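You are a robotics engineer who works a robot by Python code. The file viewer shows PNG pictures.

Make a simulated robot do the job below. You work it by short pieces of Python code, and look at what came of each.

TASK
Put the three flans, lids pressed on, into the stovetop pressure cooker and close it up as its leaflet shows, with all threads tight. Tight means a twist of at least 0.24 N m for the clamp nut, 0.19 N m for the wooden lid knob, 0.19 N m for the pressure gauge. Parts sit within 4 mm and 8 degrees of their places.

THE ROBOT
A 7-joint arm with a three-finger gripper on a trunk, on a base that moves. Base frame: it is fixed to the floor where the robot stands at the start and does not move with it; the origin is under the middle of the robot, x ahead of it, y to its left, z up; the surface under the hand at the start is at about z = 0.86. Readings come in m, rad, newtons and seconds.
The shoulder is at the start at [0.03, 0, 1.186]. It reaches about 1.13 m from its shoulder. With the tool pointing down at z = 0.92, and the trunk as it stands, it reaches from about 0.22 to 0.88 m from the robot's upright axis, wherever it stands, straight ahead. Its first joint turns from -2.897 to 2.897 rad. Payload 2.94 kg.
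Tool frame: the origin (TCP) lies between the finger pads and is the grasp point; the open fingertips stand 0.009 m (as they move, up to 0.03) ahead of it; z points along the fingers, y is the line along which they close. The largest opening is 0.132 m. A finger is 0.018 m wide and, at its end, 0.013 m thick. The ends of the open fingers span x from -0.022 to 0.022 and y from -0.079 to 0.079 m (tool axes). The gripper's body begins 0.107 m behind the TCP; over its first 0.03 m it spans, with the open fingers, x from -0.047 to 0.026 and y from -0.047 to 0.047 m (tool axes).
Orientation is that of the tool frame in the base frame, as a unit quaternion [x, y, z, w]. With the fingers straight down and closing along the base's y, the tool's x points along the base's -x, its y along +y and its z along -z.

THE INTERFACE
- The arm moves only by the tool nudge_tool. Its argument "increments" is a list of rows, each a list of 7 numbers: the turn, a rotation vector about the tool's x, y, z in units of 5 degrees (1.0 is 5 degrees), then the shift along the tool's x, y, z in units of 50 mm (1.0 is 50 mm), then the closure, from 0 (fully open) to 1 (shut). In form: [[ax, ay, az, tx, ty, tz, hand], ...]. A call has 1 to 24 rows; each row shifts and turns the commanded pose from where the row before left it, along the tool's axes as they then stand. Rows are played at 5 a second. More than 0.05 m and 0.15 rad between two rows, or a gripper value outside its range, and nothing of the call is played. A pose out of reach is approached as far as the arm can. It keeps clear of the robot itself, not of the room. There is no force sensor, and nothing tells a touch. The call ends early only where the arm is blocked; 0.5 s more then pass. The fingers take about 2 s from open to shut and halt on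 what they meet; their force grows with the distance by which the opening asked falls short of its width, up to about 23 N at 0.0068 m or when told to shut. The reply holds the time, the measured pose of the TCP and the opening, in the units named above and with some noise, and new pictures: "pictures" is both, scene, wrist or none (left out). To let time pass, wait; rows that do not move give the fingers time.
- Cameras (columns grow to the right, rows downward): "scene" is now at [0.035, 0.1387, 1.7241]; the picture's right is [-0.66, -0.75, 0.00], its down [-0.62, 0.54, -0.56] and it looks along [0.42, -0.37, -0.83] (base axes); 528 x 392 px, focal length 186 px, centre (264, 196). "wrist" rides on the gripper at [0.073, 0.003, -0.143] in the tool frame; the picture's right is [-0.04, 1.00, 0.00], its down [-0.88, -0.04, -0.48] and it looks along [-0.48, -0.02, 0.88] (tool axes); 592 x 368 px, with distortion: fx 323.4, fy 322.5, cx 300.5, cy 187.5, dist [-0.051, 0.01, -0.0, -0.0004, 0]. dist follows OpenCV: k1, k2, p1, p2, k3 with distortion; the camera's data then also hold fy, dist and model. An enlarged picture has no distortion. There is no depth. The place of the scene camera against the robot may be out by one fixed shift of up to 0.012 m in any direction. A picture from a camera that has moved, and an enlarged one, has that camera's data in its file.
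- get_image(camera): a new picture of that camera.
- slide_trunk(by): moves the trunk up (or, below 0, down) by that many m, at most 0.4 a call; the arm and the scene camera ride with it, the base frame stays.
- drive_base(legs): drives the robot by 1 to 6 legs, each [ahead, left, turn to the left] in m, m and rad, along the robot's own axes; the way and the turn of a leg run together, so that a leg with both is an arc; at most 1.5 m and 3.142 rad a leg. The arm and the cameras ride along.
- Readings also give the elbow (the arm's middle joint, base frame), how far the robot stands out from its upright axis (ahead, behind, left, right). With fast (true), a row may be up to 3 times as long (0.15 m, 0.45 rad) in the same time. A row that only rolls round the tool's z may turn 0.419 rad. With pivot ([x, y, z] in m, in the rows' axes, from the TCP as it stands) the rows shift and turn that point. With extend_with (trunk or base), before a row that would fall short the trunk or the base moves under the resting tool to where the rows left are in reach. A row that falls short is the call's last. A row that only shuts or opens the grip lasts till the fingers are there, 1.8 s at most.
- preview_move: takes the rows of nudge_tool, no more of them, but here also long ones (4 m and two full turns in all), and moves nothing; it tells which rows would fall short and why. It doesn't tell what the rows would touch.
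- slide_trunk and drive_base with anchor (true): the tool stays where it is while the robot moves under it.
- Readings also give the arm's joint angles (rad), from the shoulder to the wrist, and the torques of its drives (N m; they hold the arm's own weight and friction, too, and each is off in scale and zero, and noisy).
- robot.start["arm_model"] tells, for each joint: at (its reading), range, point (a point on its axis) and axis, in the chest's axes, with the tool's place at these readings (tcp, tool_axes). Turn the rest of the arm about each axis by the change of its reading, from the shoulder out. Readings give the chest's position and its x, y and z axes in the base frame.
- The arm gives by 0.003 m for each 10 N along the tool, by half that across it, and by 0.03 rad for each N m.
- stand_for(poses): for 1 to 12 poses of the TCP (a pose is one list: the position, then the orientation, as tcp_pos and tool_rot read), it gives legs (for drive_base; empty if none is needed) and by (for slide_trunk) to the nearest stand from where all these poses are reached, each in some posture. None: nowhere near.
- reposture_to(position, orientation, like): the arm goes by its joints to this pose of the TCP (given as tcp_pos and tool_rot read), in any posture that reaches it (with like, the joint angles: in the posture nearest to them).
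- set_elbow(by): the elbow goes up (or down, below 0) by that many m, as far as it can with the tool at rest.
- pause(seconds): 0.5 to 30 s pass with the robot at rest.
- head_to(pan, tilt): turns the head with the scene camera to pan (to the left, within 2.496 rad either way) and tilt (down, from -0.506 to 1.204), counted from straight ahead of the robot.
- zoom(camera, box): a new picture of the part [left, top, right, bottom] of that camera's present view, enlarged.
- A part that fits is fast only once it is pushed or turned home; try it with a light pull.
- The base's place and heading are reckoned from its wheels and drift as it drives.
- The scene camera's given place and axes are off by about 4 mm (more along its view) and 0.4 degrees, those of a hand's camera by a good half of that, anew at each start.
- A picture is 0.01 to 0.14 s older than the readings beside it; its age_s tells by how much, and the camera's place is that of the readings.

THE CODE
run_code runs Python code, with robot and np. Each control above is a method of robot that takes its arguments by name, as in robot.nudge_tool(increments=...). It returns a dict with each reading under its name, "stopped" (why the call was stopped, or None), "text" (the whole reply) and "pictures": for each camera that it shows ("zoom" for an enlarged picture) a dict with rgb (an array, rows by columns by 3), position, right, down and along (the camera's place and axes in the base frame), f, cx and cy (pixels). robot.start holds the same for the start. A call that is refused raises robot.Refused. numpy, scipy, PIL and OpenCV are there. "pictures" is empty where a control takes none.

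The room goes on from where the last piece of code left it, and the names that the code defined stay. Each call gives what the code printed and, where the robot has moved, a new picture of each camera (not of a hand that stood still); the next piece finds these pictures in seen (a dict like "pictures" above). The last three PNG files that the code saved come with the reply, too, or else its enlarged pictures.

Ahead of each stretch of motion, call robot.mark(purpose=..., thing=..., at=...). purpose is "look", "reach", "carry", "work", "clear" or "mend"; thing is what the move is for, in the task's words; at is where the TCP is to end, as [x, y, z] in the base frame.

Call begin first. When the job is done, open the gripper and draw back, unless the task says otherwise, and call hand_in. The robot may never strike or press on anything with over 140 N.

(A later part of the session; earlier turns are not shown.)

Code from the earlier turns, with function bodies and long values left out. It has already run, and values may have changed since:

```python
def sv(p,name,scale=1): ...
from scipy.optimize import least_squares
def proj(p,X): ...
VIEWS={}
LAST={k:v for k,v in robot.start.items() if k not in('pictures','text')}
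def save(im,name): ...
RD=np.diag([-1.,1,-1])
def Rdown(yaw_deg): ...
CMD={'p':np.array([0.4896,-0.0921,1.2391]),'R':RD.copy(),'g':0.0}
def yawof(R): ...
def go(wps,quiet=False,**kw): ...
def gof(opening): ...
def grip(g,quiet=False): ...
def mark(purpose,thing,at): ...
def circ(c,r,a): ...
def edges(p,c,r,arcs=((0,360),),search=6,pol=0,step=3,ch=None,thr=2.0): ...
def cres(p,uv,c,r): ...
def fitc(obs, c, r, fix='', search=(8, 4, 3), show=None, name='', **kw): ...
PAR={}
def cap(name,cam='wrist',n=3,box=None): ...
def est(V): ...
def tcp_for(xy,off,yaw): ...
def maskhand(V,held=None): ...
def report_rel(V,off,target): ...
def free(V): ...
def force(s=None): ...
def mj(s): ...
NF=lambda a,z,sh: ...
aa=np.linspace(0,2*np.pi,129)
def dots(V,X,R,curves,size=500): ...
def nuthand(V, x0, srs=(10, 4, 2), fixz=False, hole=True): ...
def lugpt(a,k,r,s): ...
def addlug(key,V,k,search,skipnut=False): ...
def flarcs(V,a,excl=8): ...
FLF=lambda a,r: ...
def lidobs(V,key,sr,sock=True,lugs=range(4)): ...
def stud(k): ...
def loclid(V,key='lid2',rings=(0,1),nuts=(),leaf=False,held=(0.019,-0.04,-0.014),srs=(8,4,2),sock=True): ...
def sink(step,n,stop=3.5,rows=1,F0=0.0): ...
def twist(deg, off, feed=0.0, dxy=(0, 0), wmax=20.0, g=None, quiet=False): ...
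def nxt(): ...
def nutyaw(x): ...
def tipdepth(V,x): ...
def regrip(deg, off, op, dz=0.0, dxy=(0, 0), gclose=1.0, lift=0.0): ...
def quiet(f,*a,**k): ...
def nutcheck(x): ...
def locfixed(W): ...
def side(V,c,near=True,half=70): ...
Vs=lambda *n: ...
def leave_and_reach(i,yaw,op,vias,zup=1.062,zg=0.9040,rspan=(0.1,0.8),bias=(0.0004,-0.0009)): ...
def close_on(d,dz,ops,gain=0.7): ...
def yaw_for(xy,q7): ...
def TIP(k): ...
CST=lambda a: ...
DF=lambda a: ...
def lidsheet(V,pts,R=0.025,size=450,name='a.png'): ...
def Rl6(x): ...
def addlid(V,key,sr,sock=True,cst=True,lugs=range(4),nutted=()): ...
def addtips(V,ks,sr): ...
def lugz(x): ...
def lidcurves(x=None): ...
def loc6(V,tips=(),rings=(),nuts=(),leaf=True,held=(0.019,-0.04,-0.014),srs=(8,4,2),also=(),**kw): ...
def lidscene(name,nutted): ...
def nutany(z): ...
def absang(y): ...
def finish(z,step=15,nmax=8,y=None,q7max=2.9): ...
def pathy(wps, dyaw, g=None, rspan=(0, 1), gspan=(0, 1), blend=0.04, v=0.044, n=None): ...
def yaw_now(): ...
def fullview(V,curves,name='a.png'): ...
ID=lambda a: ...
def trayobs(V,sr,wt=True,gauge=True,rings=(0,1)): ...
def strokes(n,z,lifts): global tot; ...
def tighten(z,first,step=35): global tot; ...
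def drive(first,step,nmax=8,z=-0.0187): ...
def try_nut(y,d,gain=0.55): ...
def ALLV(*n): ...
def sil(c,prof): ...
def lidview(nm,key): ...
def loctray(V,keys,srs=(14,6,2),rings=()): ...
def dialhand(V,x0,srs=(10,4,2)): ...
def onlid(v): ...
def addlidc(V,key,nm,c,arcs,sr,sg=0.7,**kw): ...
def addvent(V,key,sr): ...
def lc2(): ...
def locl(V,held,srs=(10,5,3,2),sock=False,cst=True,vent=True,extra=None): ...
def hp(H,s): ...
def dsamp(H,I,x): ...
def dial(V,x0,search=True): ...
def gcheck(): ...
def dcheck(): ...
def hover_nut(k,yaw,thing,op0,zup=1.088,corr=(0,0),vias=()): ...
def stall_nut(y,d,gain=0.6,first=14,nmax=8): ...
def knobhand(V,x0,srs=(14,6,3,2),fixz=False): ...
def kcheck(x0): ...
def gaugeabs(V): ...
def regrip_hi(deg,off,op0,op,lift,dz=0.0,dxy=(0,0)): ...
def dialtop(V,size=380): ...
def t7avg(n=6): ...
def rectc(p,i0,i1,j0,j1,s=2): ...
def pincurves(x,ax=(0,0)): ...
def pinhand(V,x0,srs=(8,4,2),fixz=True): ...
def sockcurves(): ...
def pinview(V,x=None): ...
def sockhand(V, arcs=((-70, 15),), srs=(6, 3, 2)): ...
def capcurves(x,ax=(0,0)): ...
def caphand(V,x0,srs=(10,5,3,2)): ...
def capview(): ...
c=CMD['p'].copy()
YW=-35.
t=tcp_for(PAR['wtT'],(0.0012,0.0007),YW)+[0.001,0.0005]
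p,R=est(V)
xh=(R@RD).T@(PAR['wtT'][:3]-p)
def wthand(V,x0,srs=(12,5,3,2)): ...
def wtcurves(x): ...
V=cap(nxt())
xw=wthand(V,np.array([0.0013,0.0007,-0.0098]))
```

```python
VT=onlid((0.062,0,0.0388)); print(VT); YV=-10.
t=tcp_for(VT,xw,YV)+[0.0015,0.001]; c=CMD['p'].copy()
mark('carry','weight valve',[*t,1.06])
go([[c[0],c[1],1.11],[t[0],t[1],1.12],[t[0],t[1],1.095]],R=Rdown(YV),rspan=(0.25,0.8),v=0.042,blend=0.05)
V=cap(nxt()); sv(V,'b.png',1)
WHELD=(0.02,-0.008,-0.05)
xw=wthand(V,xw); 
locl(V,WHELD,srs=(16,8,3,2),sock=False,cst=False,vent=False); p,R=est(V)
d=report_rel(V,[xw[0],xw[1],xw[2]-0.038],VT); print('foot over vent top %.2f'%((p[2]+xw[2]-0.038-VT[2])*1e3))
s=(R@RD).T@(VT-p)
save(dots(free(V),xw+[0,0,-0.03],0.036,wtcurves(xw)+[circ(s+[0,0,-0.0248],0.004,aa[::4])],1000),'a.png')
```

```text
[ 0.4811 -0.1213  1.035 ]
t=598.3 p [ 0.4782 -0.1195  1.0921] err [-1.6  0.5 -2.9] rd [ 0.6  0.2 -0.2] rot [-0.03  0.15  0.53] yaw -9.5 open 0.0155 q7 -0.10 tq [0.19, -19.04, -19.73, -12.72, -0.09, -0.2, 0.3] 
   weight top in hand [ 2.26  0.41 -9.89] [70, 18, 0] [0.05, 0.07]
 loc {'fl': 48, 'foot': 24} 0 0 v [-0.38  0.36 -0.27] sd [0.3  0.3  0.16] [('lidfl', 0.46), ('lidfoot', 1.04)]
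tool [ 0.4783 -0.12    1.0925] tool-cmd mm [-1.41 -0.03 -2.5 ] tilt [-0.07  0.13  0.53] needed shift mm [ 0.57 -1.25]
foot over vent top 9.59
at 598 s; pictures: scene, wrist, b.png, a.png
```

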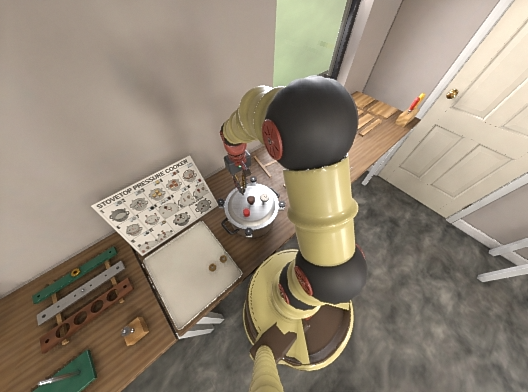

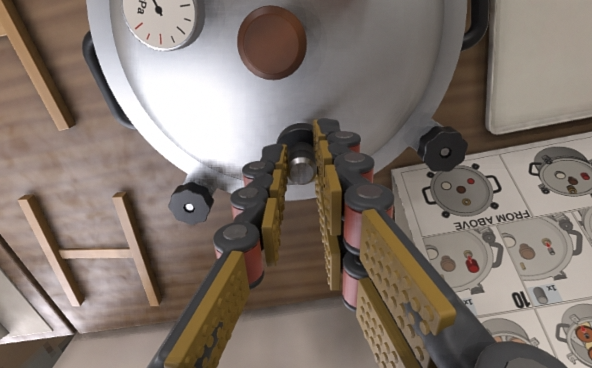

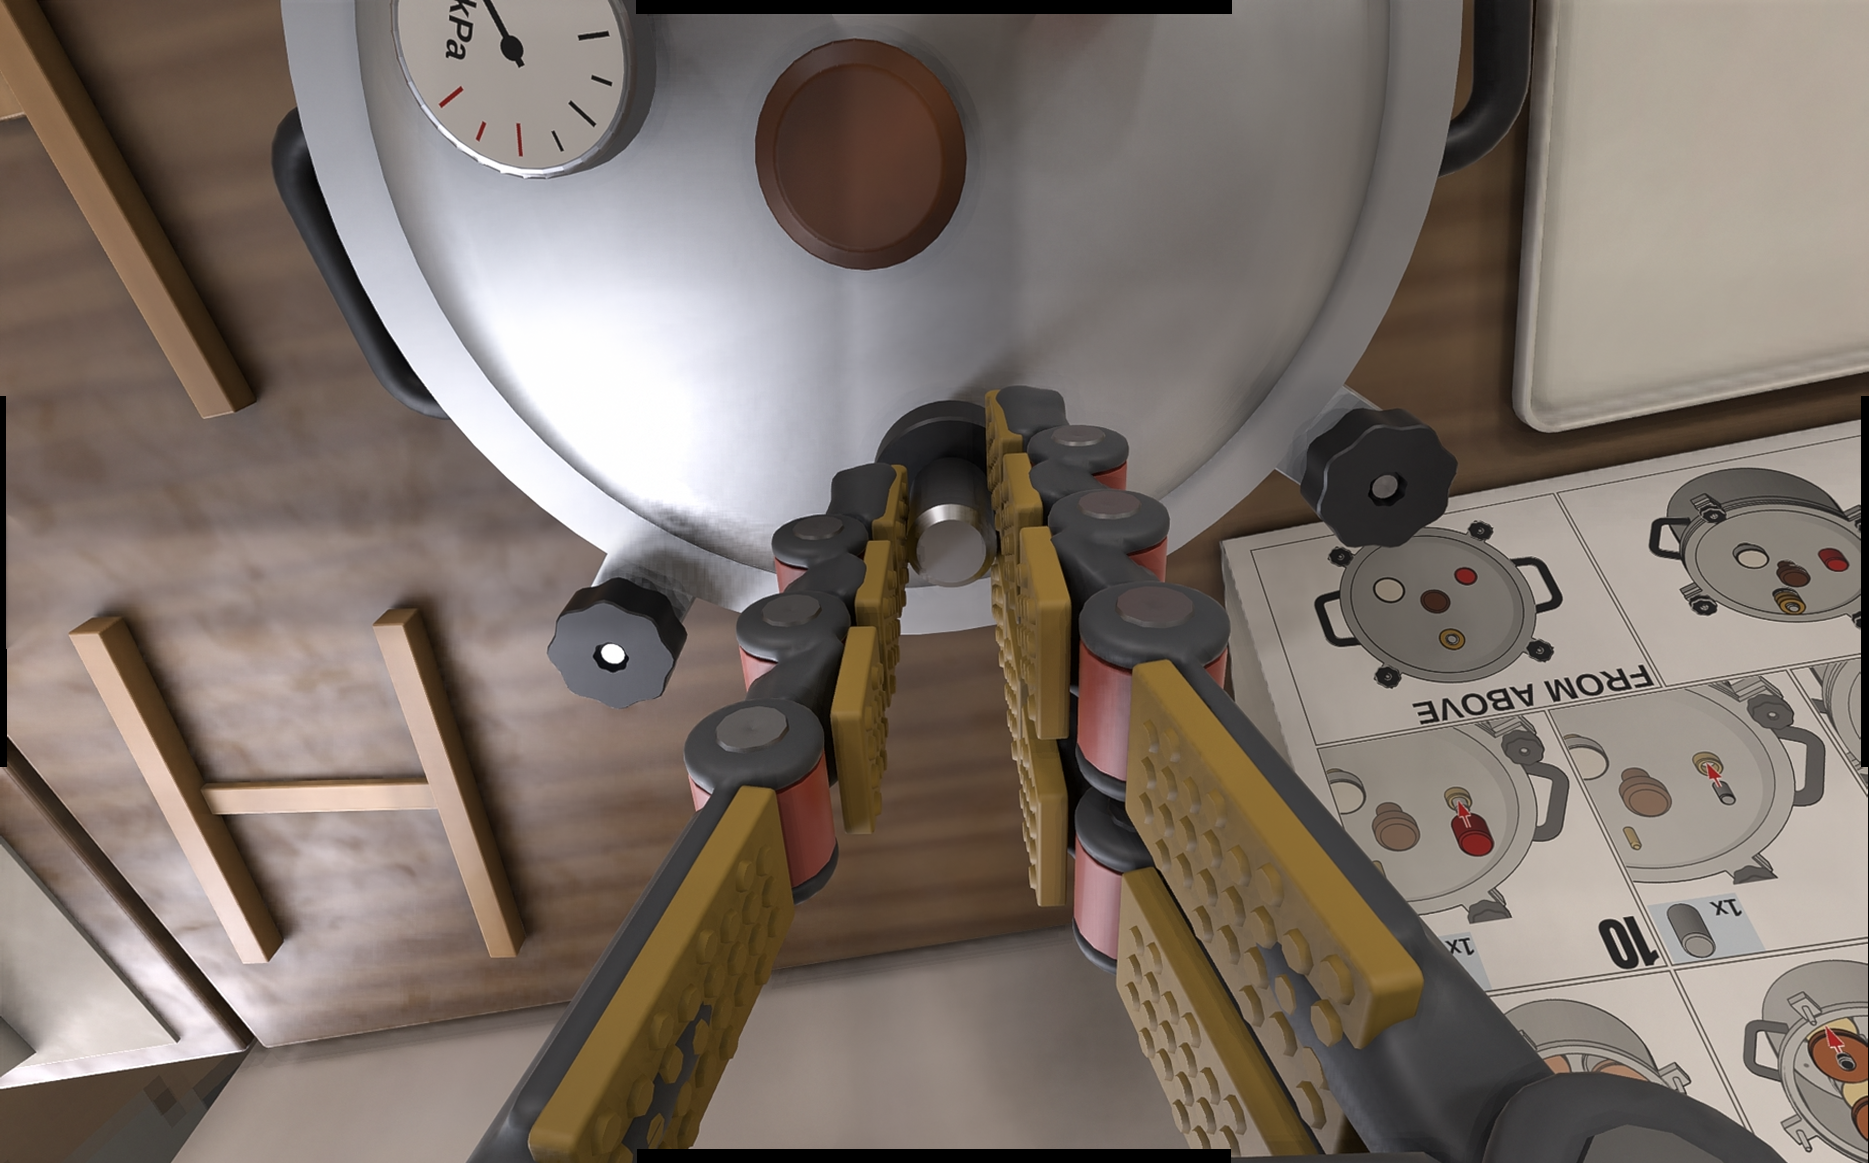

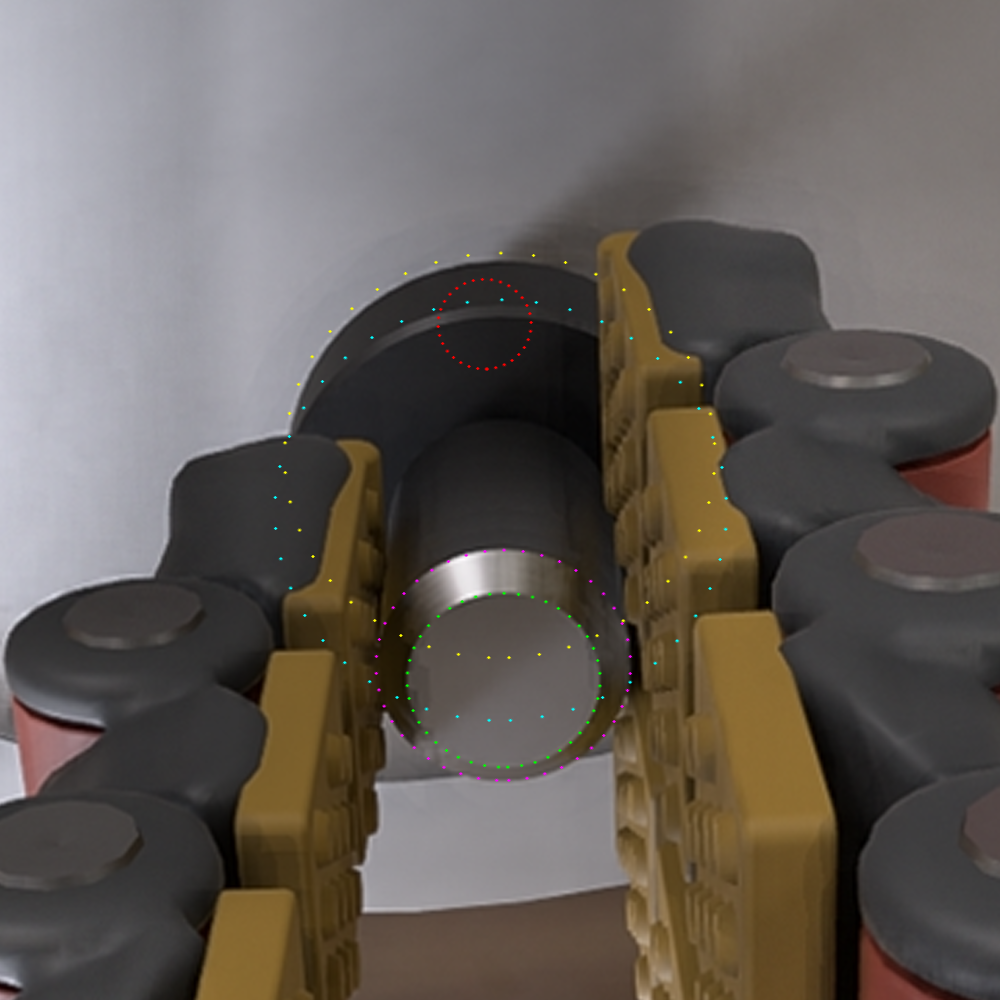

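```python
# vent against the knob from the views in which both are free
res=[]
for k in ['w%d'%i for i in range(105,130)]:
    v=VIEWS.get(k)
    if v is None or 'v_'+k not in PAR or k==V['name']: continue
    uv=proj(v,np.array([VT,VT-[0,0,0.025]])).astype(int); h,w=v['valid'].shape
    if uv.min()<25 or uv[:,0].max()>w-25 or uv[:,1].max()>h-25 or v['position'][2]<1.15: continue
    if not all(v['valid'][b-12:b+12,a-12:a+12].all() for a,b in uv): continue
    res.append(v)
print([v['name'] for v in res])
ims=[dots(v,VT-[0,0,0.012],0.02,[circ(VT-[0,0,0.0016],0.004,aa[::6]),circ(VT-[0,0,0.0255],0.004,aa[::6]),circ(VT,0.002,aa[::9])],380) for v in res[:15]]
while len(ims)%5: ims.append(np.zeros_like(ims[0]))
save(np.vstack([np.hstack(ims[i:i+5]) for i in range(0,len(ims),5)]),'a.png')
K0=onlid((0,0,0)); kx=fitc([V],[K0[0],K0[1],1.0424],0.019,fix='z',search=(8,4,2),name='knob',step=6); print(np.round((kx[:2]-K0[:2])*1e3,2))
```

```text
['w105', 'w106', 'w107', 'w108', 'w109', 'w110', 'w111', 'w112', 'w113', 'w114']
knob c [ 0.4195 -0.1234  1.0424] r 0.0191 n [60] med|res| 0.14 px inl 1.00
[ 0.28 -0.12]
at 598 s; pictures: a.png
```

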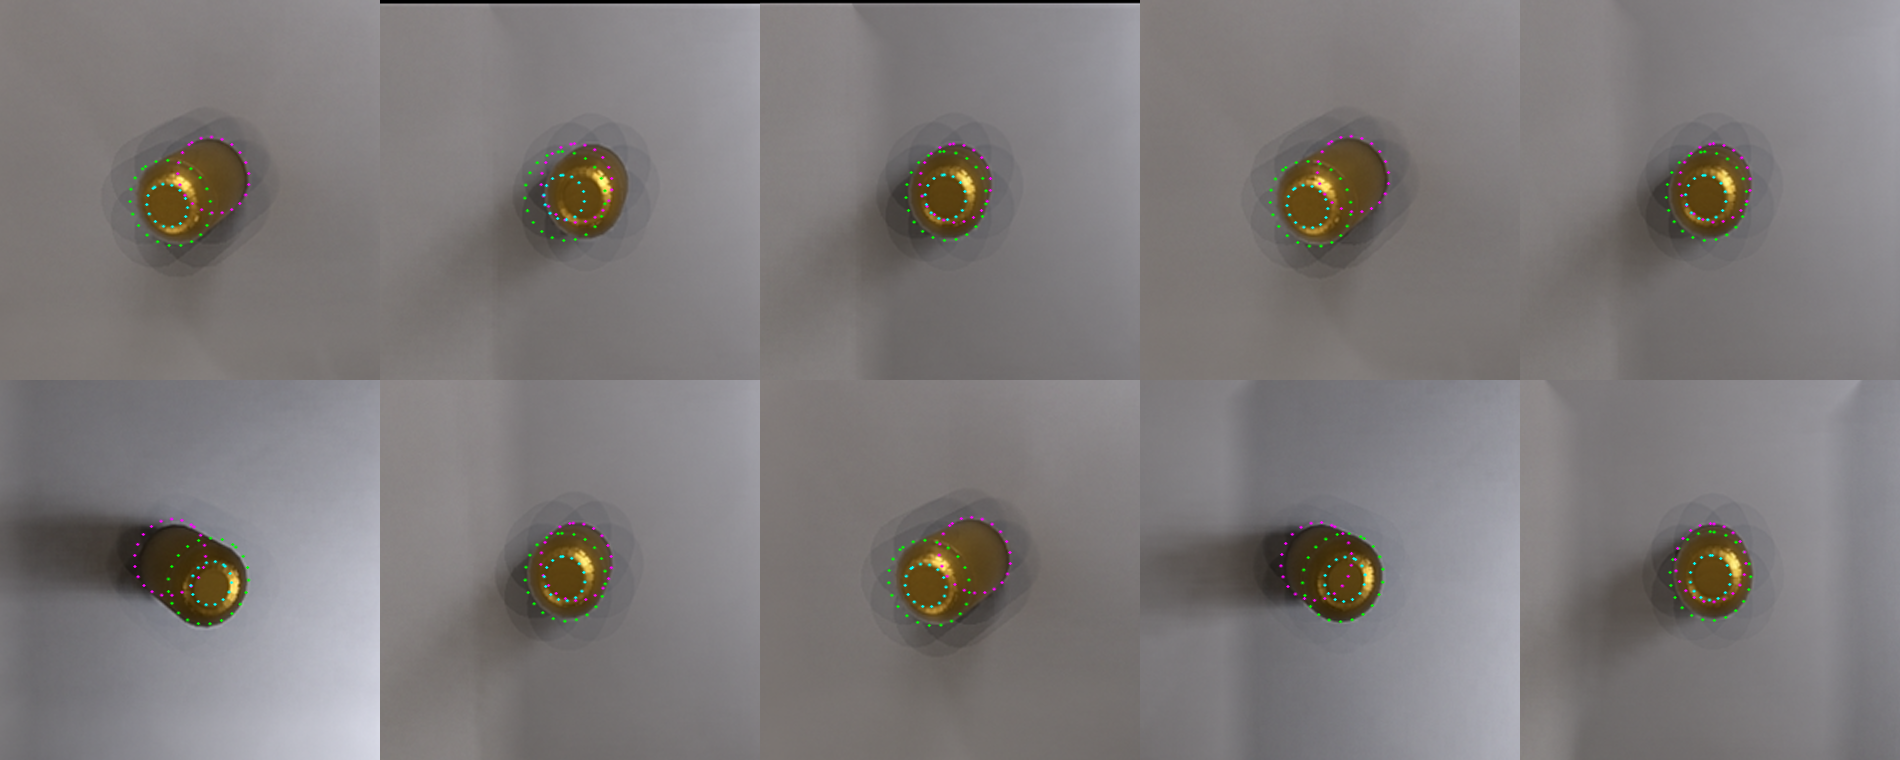

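```python
def wtfoot(V,x):
    H=free(V); y=x+[0.0005,0.0003,-0.0374]
    for sr in (8,4,2):
        e=edges(H,y,0.016,((158,243),),sr,step=3,thr=1.0,pol=1,ch=(1/3,1/3,1/3))
        e=np.array([u for u in e]); f=lambda z:cres(H,e,[z[0],z[1],y[2]],0.016)
        y[:2]=least_squares(f,y[:2],loss='cauchy',f_scale=0.7,x_scale=1e-3).x
    print('   foot in hand',np.round(y*1e3,2),len(e),'med %.2f'%np.median(np.abs(f(y[:2])))); return y
def ventview(V,held=WHELD):
    quiet(locl,V,held,srs=(16,8,3,2),sock=False,cst=False,vent=False); p,R=est(V)
    kx=quiet(fitc,[V],[K0[0],K0[1],1.0424],0.019,fix='z',search=(8,4,2),step=6); b=kx[:2]-K0[:2]
    s=(R@RD).T@(VT+[*(0.7*b),0]-p); print('   knob off',np.round(b*1e3,2),'r %.1f'%(kx[3]*1e3),'vent top in hand',np.round(s*1e3,2),'tool-cmd',np.round((p-CMD['p'])*1e3,2),'F',np.round(force(),1))
    return s,(R@RD)[:2,:2]
yf=wtfoot(V,xw); s,Rh=ventview(V); d=Rh@(s[:2]-yf[:2]); print('needed',np.round(d*1e3,2))
ims=[dots(V,[*stud(k)[:2],1.012],0.02,[circ([*stud(k)[:2],1.0115],0.003,aa[::6])],450) for k in (0,3)]
save(np.hstack([dots(free(V),xw+[0,0,-0.03],0.036,[circ(yf,0.016,aa[::3])],900),np.vstack(ims)]),'a.png')
```

```text
foot in hand [  2.86   0.6  -47.29] 29 med 0.04
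   knob off [ 0.28 -0.12] r 19.1 vent top in hand [  3.26  -0.76 -57.47] tool-cmd [-1.41 -0.03 -2.5 ] F [-0.5  0.4 -0.7]
needed [ 0.17 -1.41]
at 598 s; pictures: a.png
```

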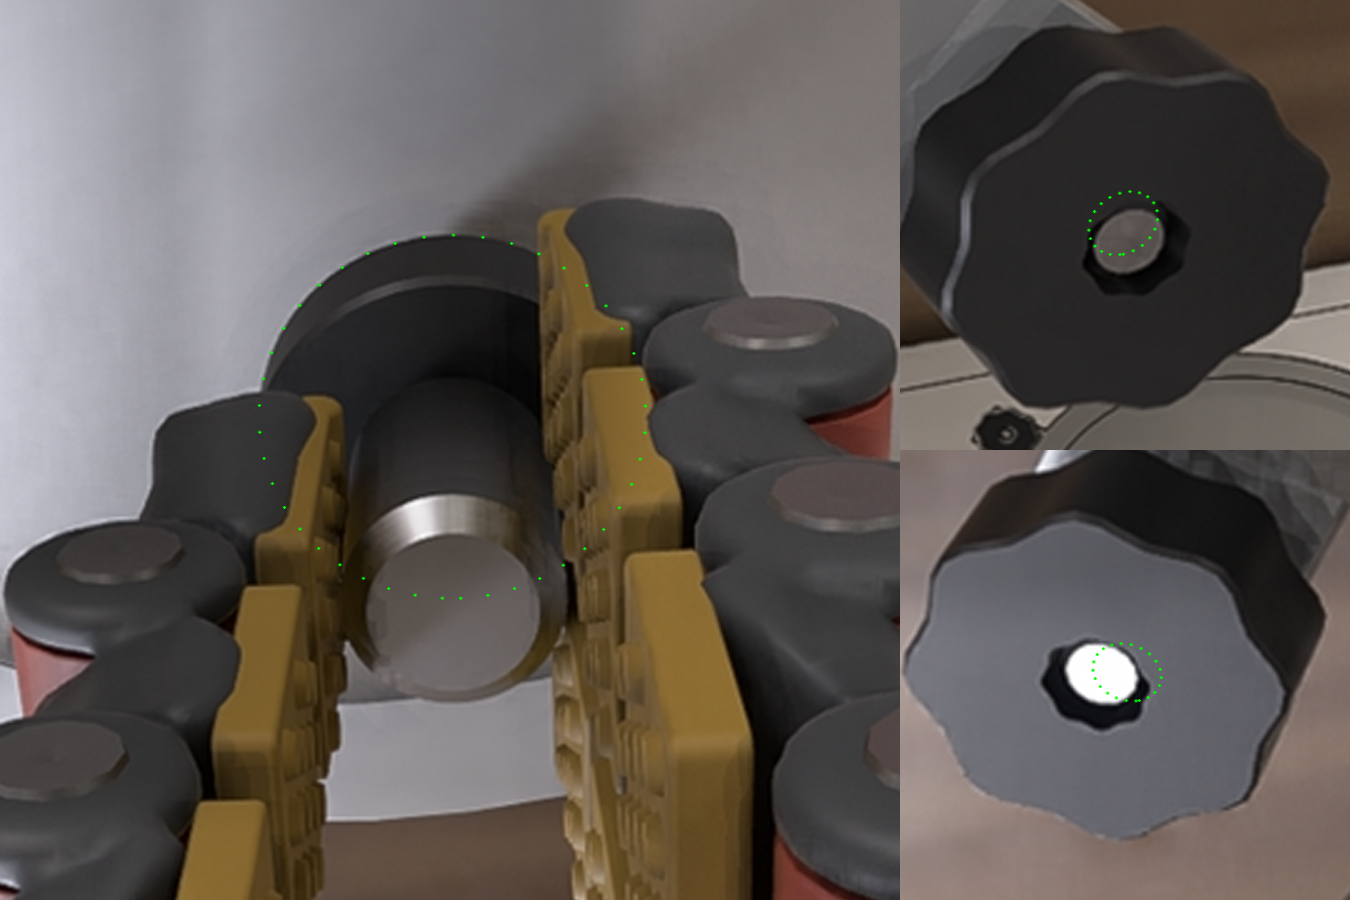

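```python
go([CMD['p']+[0.0001,-0.0010,-0.008]],v=0.006)
V=cap(nxt()); xw=wthand(V,xw); yf=wtfoot(V,xw); s,Rh=ventview(V); d=Rh@(s[:2]-yf[:2]); print('needed',np.round(d*1e3,2),'foot over tip %.1f'%((xw[2]-0.038-s[2])*1e3))
save(dots(free(V),xw+[0,0,-0.03],0.036,[circ(yf,0.016,aa[::3])],700),'a.png')
```

```text
t=599.4 p [ 0.479  -0.1205  1.0845] err [-0.8  0.5 -2.5] rd [-0.3  1.   0. ] rot [-0.01  0.13  0.45] yaw -9.6 open 0.0155 q7 -0.10 tq [0.18, -18.32, -18.83, -11.63, 0.0, -0.03, 0.32] 
   weight top in hand [ 2.2   0.41 -9.76] [70, 19, 0] [0.03, 0.08]
   foot in hand [  2.81   0.6  -47.16] 29 med 0.04
   knob off [ 0.32 -0.14] r 19.1 vent top in hand [  2.73   0.22 -49.61] tool-cmd [-1.12 -0.13 -2.36] F [ 0.  -0.1  0.9]
needed [-0.14 -0.37] foot over tip 1.9
at 599 s; pictures: scene, wrist, a.png
```

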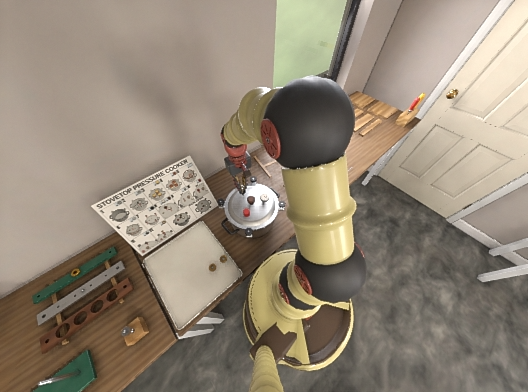

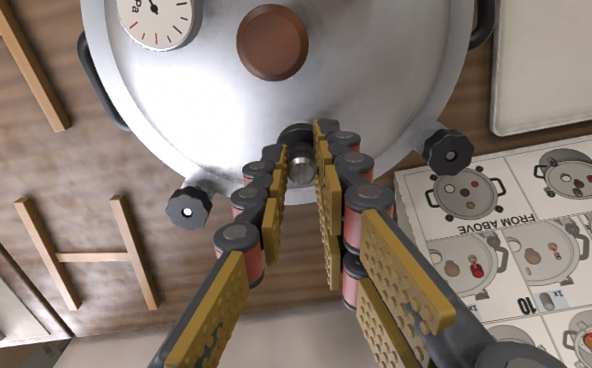

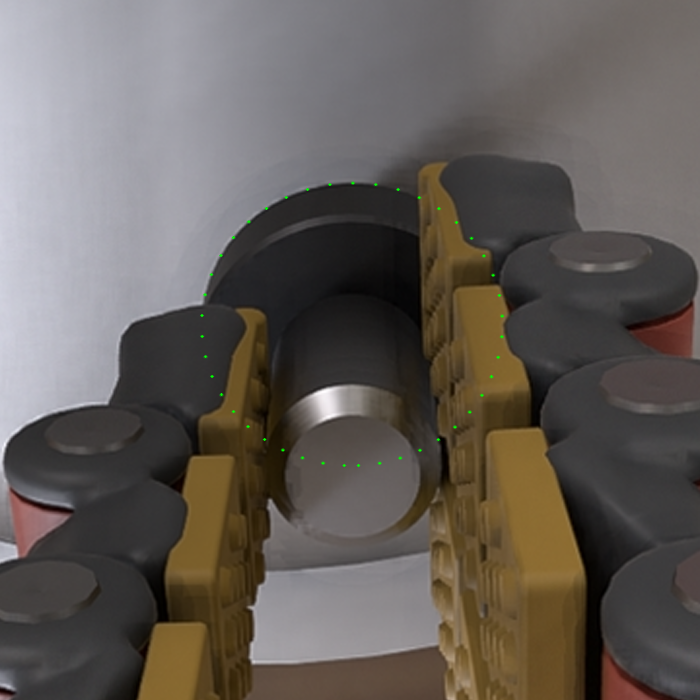

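```python
go([CMD['p']+[0.0,-0.0004,-0.006]],v=0.004); F=force(); print(np.round(F,1))
if F[2]<3.5: hit=sink(0.004,7,stop=4.0)
V=cap(nxt()); xw=wthand(V,xw); yf=wtfoot(V,xw); s,Rh=ventview(V); d=Rh@(s[:2]-yf[:2]); print('needed',np.round(d*1e3,2),'foot over tip %.1f'%((xw[2]-0.038-s[2])*1e3))
save(dots(free(V),xw+[0,0,-0.03],0.036,[circ(yf,0.016,aa[::3])],700),'a.png')
```

```text
t=600.4 p [ 0.4785 -0.122   1.0782] err [-1.3 -0.6 -2.8] rd [-0.9  0.9 -0.7] rot [0.18 0.25 0.52] yaw -9.5 open 0.0155 q7 -0.10 tq [1.0, -18.8, -19.47, -12.14, 0.11, -0.02, 0.3] 
[-0.1 -0.3 -0.4]
  cmd z 1.0770 meas 1.0730 1.0728 F [ 1.3  0.4 -1.3] t7 0.15
  cmd z 1.0730 meas 1.0707 1.0710 F [ 0.4  0.3 -0.6] t7 0.24
  cmd z 1.0690 meas 1.0658 1.0659 F [ 1.7 -0.2 -0.5] t7 0.32
  cmd z 1.0650 meas 1.0624 1.0621 F [ 0.4 -1.2  0.4] t7 0.19
  cmd z 1.0610 meas 1.0577 1.0589 F [ 0.6 -1.9 -1.1] t7 0.16
  cmd z 1.0570 meas 1.0571 1.0572 F [-0.6 -1.7  6.9] t7 0.25
   weight top in hand [  2.7    0.41 -10.66] [71, 20, 17] [0.11, 0.28, -0.59]
   foot in hand [  2.76   0.54 -48.06] 27 med 0.11
   knob off [ 0.4  -0.28] r 19.1 vent top in hand [  2.17   0.18 -22.94] tool-cmd [-0.55  0.12  0.97] F [-0.6 -1.7  6.9]
needed [-0.65 -0.26] foot over tip -25.7
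at 604 s; pictures: scene, wrist, a.png
```

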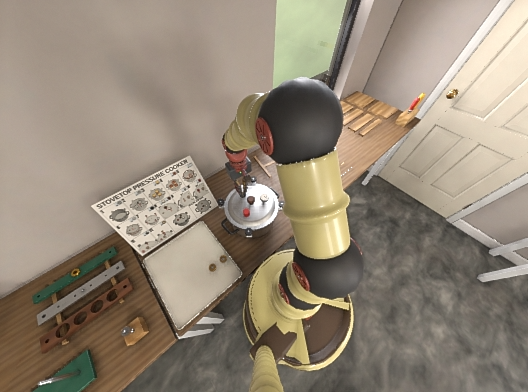

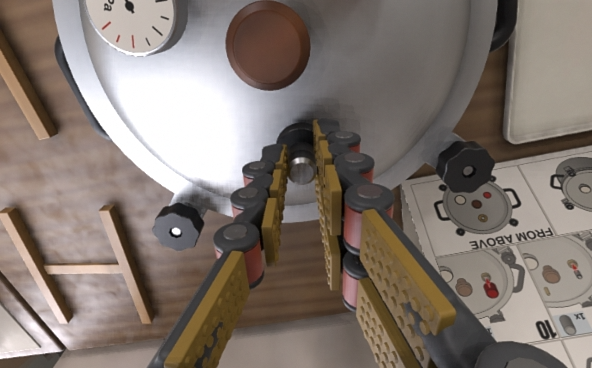

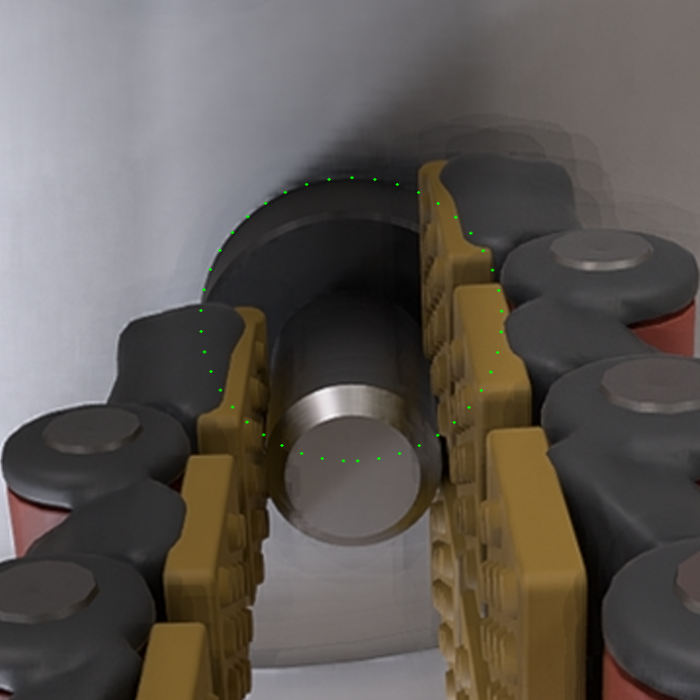

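```python
mark('work','weight valve',CMD['p']+[0,0,-0.006])
go([CMD['p']+[0,0,-0.006]],v=0.004); print(np.round(force(),1))
go([[*CMD['p'][:2],1.0635]],v=0.006); print(np.round(force(),1))
V=cap(nxt()); xw=wthand(V,xw); yf=wtfoot(V,xw); s,Rh=ventview(V); d=Rh@(s[:2]-yf[:2]); print('needed',np.round(d*1e3,2),'foot over tip %.1f'%((xw[2]-0.038-s[2])*1e3))
save(dots(free(V),xw+[0,0,-0.03],0.036,[circ(yf,0.016,aa[::3])],700),'a.png')
```

```text
t=604.8 p [ 0.4795 -0.1212  1.057 ] err [-0.3  0.2  6. ] rd [0.1 0.8 0.1] rot [-0.2   0.08  0.47] yaw -9.5 open 0.0155 q7 -0.09 tq [-1.78, -10.15, -12.7, -8.38, 0.55, -1.23, 0.28] 
[-5.4 -2.  18.3]
t=606.2 p [ 0.4807 -0.121   1.0606] err [ 0.9  0.3 -2.9] rd [-2.   1.3 -0.2] rot [0.02 0.38 0.62] yaw -9.4 open 0.0155 q7 -0.09 tq [-0.95, -20.39, -19.88, -12.09, 0.42, -0.18, 0.2] 
[-1.  -2.2 -1.3]
   weight top in hand [-1.22  0.47 -1.54] [51, 20, 7] [0.56, 0.05, -0.71]
   foot in hand [ -0.3    1.15 -38.94] 22 med 0.12
   knob off [ 0.56 -0.51] r 19.1 vent top in hand [  2.06   0.07 -25.89] tool-cmd [-0.2  -0.02 -2.57] F [-1.  -2.2 -1.3]
needed [ 2.15 -1.44] foot over tip -13.6
at 606 s; pictures: scene, wrist, a.png
```

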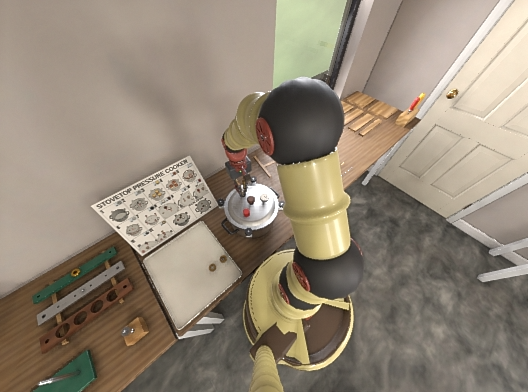

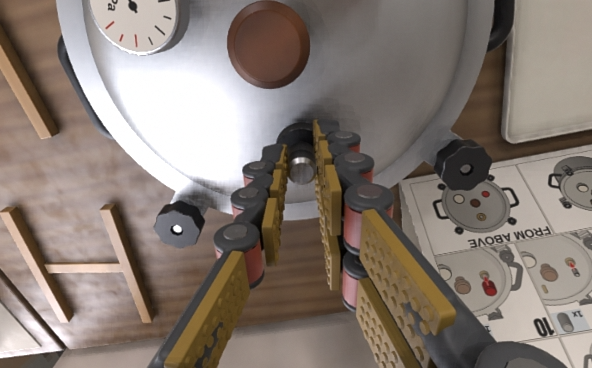

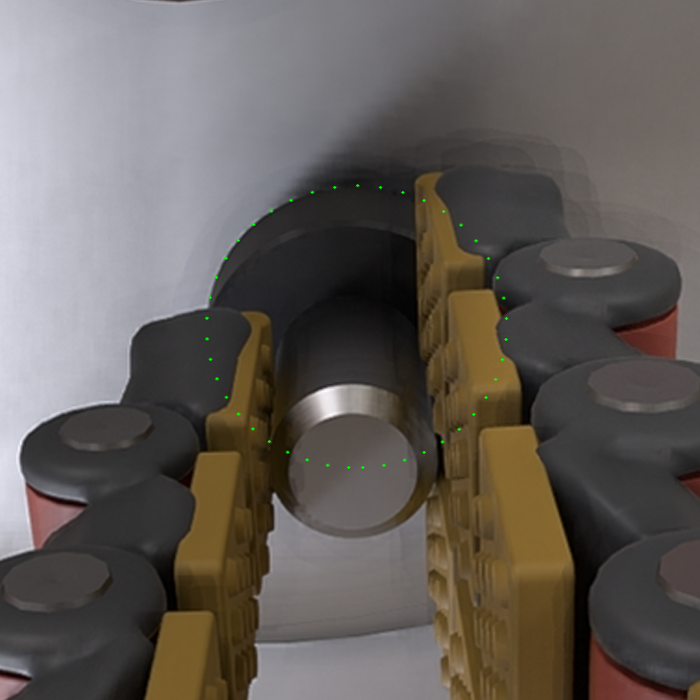

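```python
mark('carry','weight valve',[*CMD['p'][:2],1.058])
go([[CMD['p'][0]-0.0003,CMD['p'][1]-0.0003,1.0585]],v=0.004); print(np.round(force(),1))
V=cap(nxt()); H=free(V)
xw=fitc([H],[0.0026,0.0004,-0.0102],0.006,fix='zr',search=(8,4,2),name='top',step=6)[:3]; yf=wtfoot(V,xw); s,Rh=ventview(V); d=Rh@(s[:2]-yf[:2]); print('needed',np.round(d*1e3,2),'foot over tip %.1f'%((xw[2]-0.038-s[2])*1e3))
save(dots(free(V),xw+[0,0,-0.03],0.036,wtcurves(xw),800),'a.png')
# the tray wall next to the second ring
w=VIEWS['w115']; 
ims=[]
for k in ('w115',[k for k in VIEWS if k[0]=='w' and abs(VIEWS[k]['state']['opening']-0.0279)<0.0003][0]):
    v=VIEWS[k]; print(k,v['position'])
    L=lambda y,z:np.array([[x,y,z] for x in np.arange(0.3,0.42,0.003)])
    ims.append(dots(v,[0.36,0.10,0.872],0.05,[L(0.085,0.878),L(0.090,0.8672),L(0.095,0.8672),circ([0.3405,0.1161,0.8771],0.0165,aa[::3]),circ([0.3405,0.1161,0.8771],0.0088,aa[::3])],900))
save(np.hstack(ims),'b.png')
```

```text
t=607.2 p [ 0.4789 -0.1203  1.0568] err [-0.7  1.4 -1.7] rd [-0.7 -0.8 -0.7] rot [-0.09  0.31  0.56] yaw -9.4 open 0.0155 q7 -0.10 tq [-0.59, -16.85, -17.26, -10.34, 0.58, -0.27, 0.23] 
[-1.6 -2.6  5.1]
top c [ 0.0024  0.0004 -0.0102] r 0.0060 n [58] med|res| 0.06 px inl 1.00
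   foot in hand [  2.51   0.48 -47.6 ] 29 med 0.10
   knob off [ 0.53 -0.1 ] r 19.1 vent top in hand [  1.91   0.14 -22.78] tool-cmd [ 0.13  0.54 -0.69] F [-1.6 -2.6  5.1]
needed [-0.65 -0.23] foot over tip -25.4
w115 [0.2614 0.2391 1.0596]
w123 [0.2644 0.1877 1.0454]
at 607 s; pictures: scene, wrist, a.png, b.png
```

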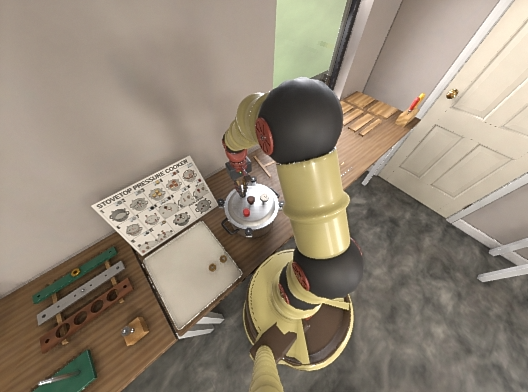

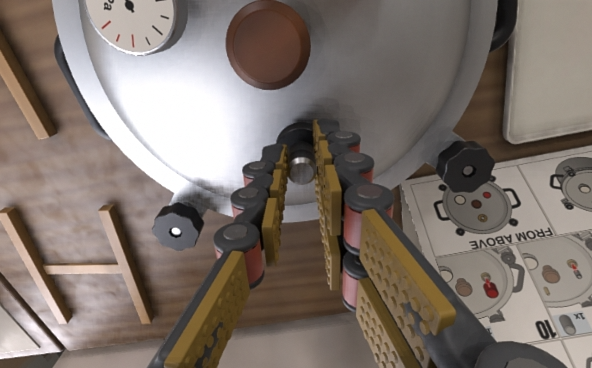

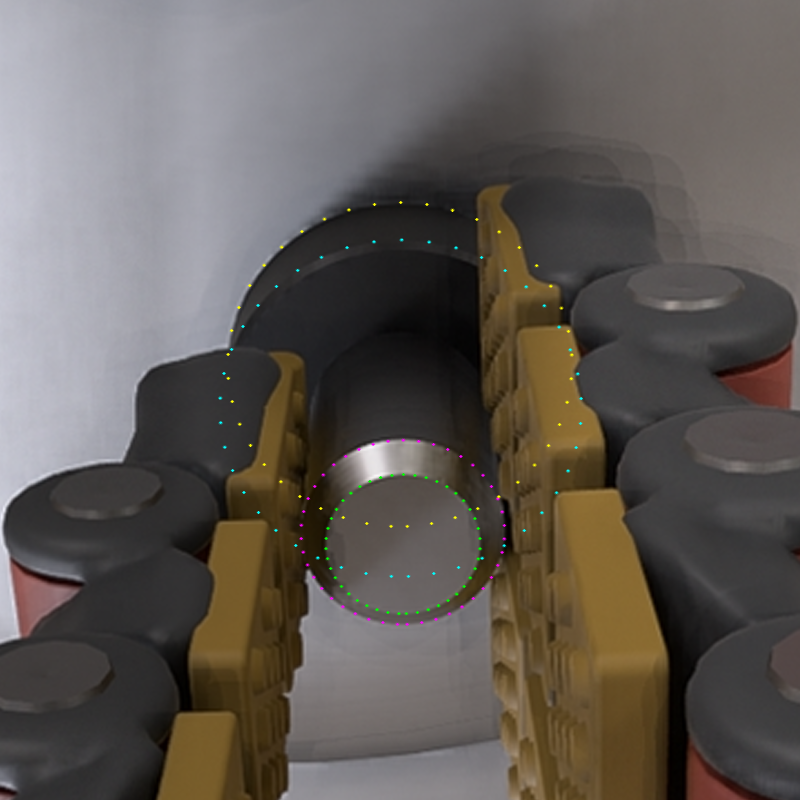

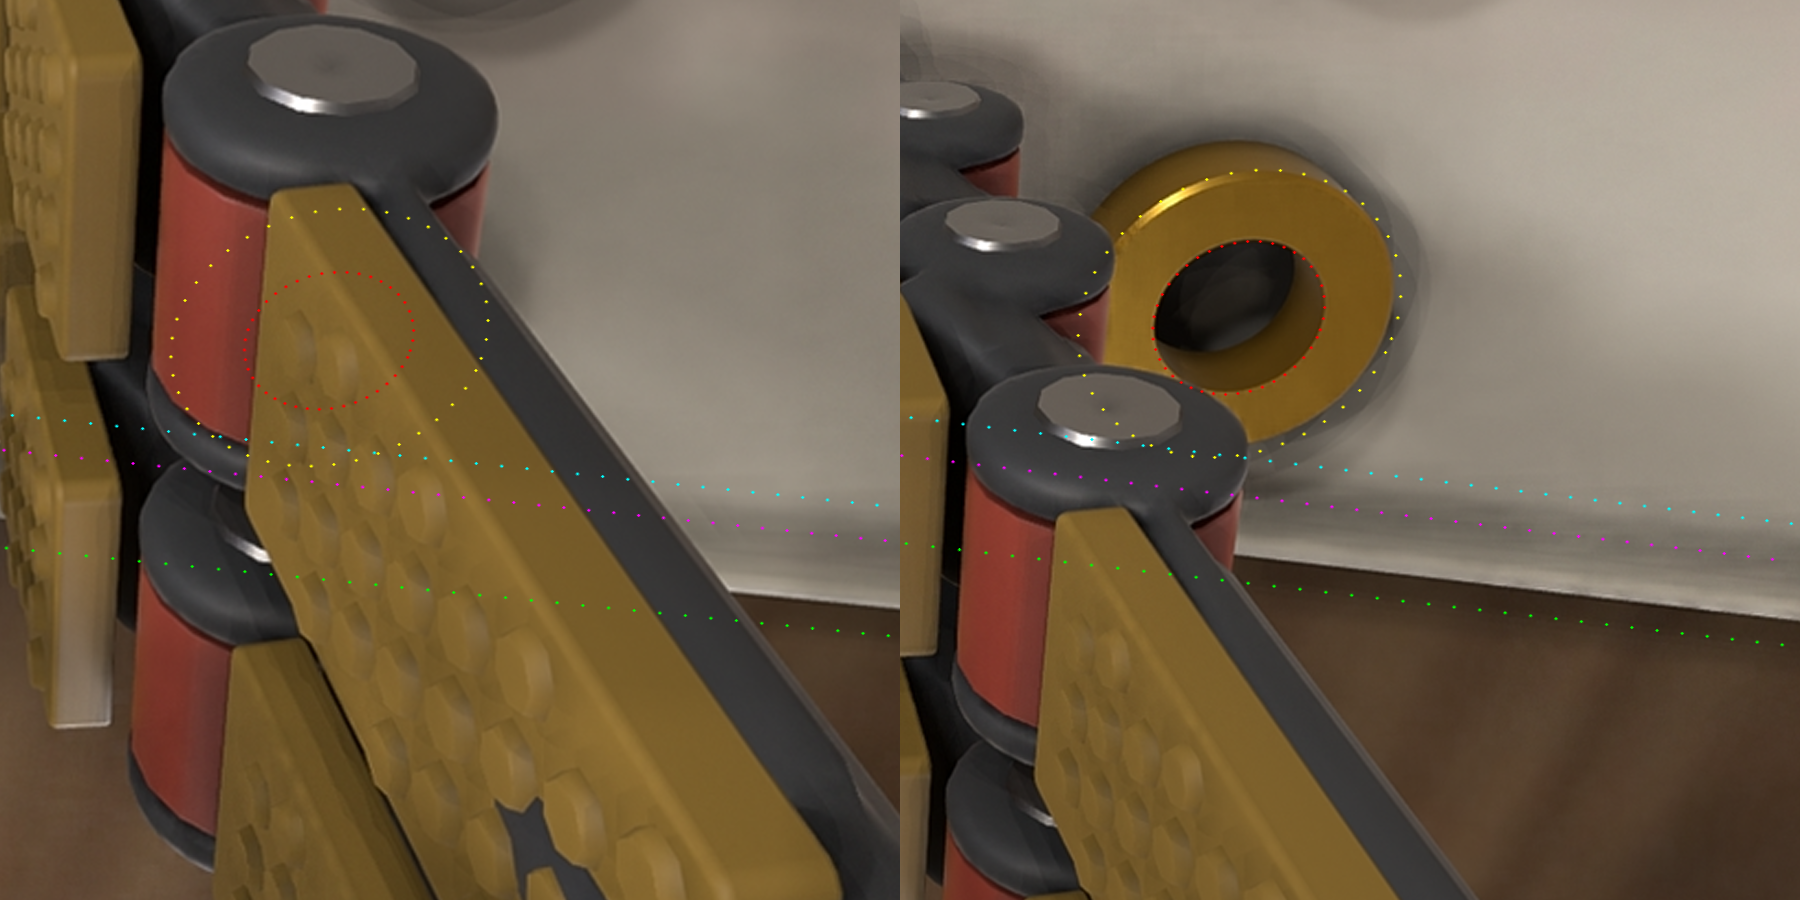

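```python
p,R=est(V); WT=p+R@RD@xw; print('stem top',WT,'vs vent',np.round((WT-VT)*1e3,2))
c=CMD['p'].copy(); mark('clear','weight valve',[c[0],c[1],1.10]); grip(gof(0.029),quiet=True); print('open',LAST['opening'])
def ringcurves(x): return [circ(x,0.0088,aa[::3]),circ(x+[0,0,-0.0006],0.016,aa[::3]),circ(x+[0,0,-0.0094],0.016,aa[::3]),circ(x+[0,0,-0.010],0.0088,aa[::3])]
def ringhand(V,x0,srs=(12,5,3,2),zs=5e-4):
    H=free(V); x=np.array(x0[:3],float)
    cs=[(0,0.0088,((0,360),),dict(pol=1)),(-0.0094,0.016,((135,225),),dict(pol=1,ch=(0,0,1))),(-0.0006,0.016,((-45,45),),dict(pol=1,ch=(0,0,1)))]
    for sr in srs:
        E=[edges(H,x+[0,0,dz],r_,arcs,sr if i==0 else min(sr,5),step=5,thr=1.0,**kw) for i,(dz,r_,arcs,kw) in enumerate(cs)]
        use=(0,) if sr>5 else range(3)
        f=lambda z:np.concatenate([cres(H,E[i],z+[0,0,cs[i][0]],cs[i][1]) for i in use if len(E[i])]+[[(z[2]-x0[2])/(1e-5 if sr>5 else zs)]])
        x=least_squares(f,x,loss='cauchy',f_scale=max(0.7,sr/5),x_scale=1e-3).x
    print('   ring top in hand',np.round(x*1e3,2),[len(e) for e in E],[round(float(np.median(cres(H,e,x+[0,0,c_[0]],c_[1]))),2) for e,c_ in zip(E,cs) if len(e)])
    ringhand.im=dots(H,x+[0,0,-0.005],0.033,ringcurves(x),900); return x
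def to_ring(i,yaw,bias):
    c=CMD['p'].copy(); rp=PAR['ring%d'%i]; t=tcp_for(rp,(0.0012,0.0004),yaw)+bias
    mark('reach','brass ring',[*t,0.8955])
    go([[c[0],c[1],1.10],[t[0]+0.02,max(t[1]-0.06,0.085),1.085],[t[0],t[1],0.99],[t[0],t[1],0.905]],R=Rdown(yaw),rspan=(0.18,0.75),g=gof(0.049),gspan=(0.2,0.6),v=0.042,blend=0.028)
    V=cap(nxt()); maskhand(V); loctray(V,[],srs=(26,8,3,2),rings=(1,0) if i==1 else (0,))
    p,R=est(V); print('tool',p,np.round((p-CMD['p'])*1e3,2),yawof(R))
    xh=(R@RD).T@(np.array([*rp,0.8771])-p); print('model',np.round(xh*1e3,2)); x=ringhand(V,xh); save(ringhand.im,'a.png')
    d=(R@RD)[:2,:2]@(x[:2]-[0.0012,0.0004]); print('needed',np.round(d*1e3,2)); return V,x,d
V,xr,d=to_ring(1,-50,np.array([0.003,0.0003]))
```

```text
stem top [ 0.4821 -0.1211  1.0476] vs vent [ 0.99  0.13 12.58]
open 0.0291
t=612.1 p [0.341  0.1726 0.8999] err [-1.4 -1.8 -5.1] rd [-1.1  2.  -0.3] rot [-0.01  0.03  0.43] yaw -49.6 open 0.0482 q7 1.38 tq [0.85, -17.25, -16.92, -5.93, -0.07, -0.03, 0.16] 
[[45], [13]] [ 0.7  -0.78 -0.86] [0.2  0.21 0.2 ] [('ring1', 0.27), ('ring0', 0.25)]
tool [0.3409 0.174  0.9003] [-1.51 -0.52 -4.68] -49.52917228449448
model [  0.07  -0.58 -23.22]
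   ring top in hand [  0.17  -0.58 -23.38] [72, 18, 11] [-0.2, 0.16, 1.41]
needed [-1.41  0.15]
at 612 s; pictures: scene, wrist, a.png
```

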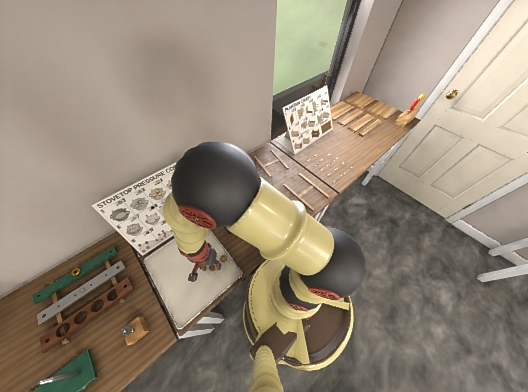

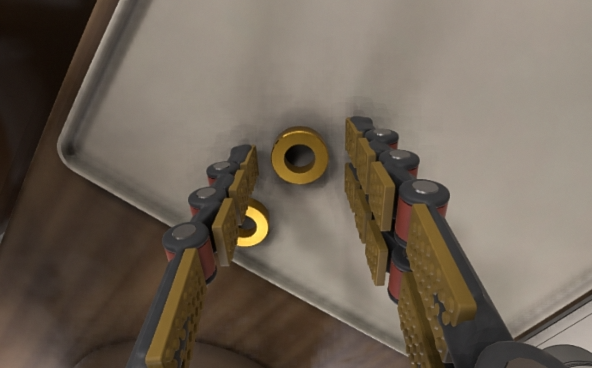

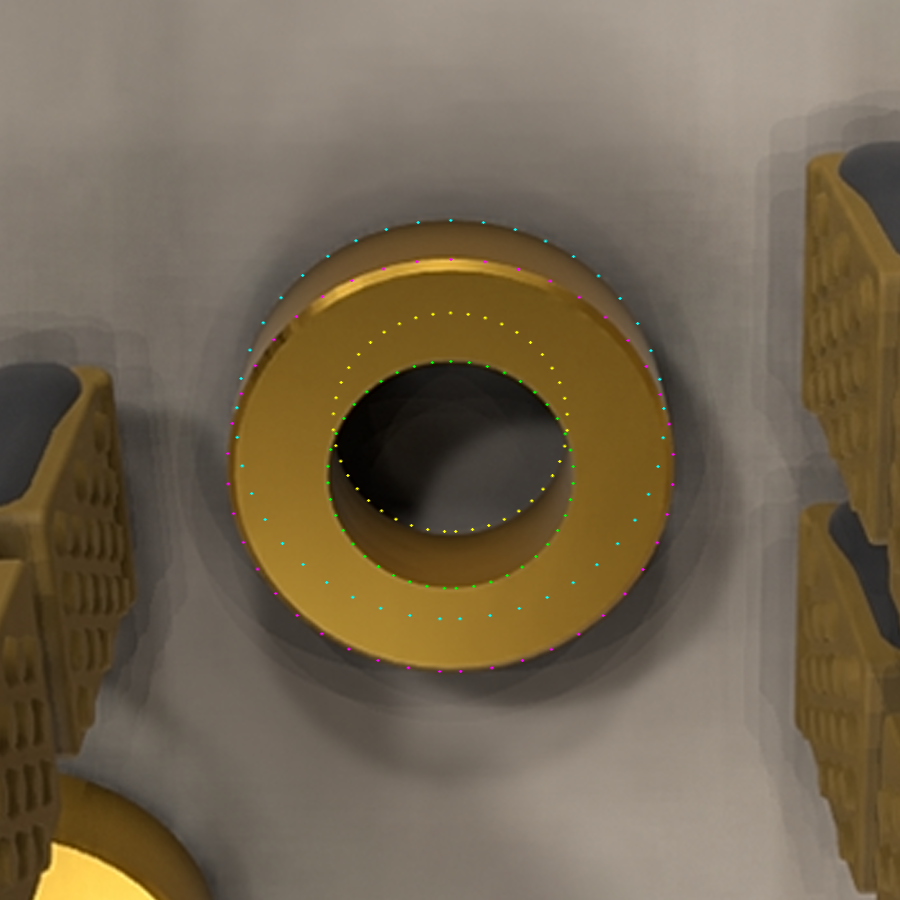

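```python
close_on((-0.0011,0.0008),-0.0055,(0.043,0.038),gain=1.0)
V=cap(nxt()); xr=ringhand(V,np.array([0.0012,0.0004,-0.0185]),zs=2e-3); save(ringhand.im,'a.png'); print(force())
```

```text
t=613.5 p [0.3393 0.1745 0.896 ] err [-2.  -0.8 -3.5] rd [ 0.1 -0.7 -0.2] rot [-0.27  0.13  0.43] yaw -49.6 open 0.0303 q7 1.38 tq [0.49, -16.62, -16.88, -5.91, 0.07, -0.11, 0.2] 
   ring top in hand [  1.41   0.97 -19.04] [72, 18, 9] [-0.16, 0.18, 1.8]
[ 0.2144 -0.595   0.3306]
at 614 s; pictures: scene, wrist, a.png
```

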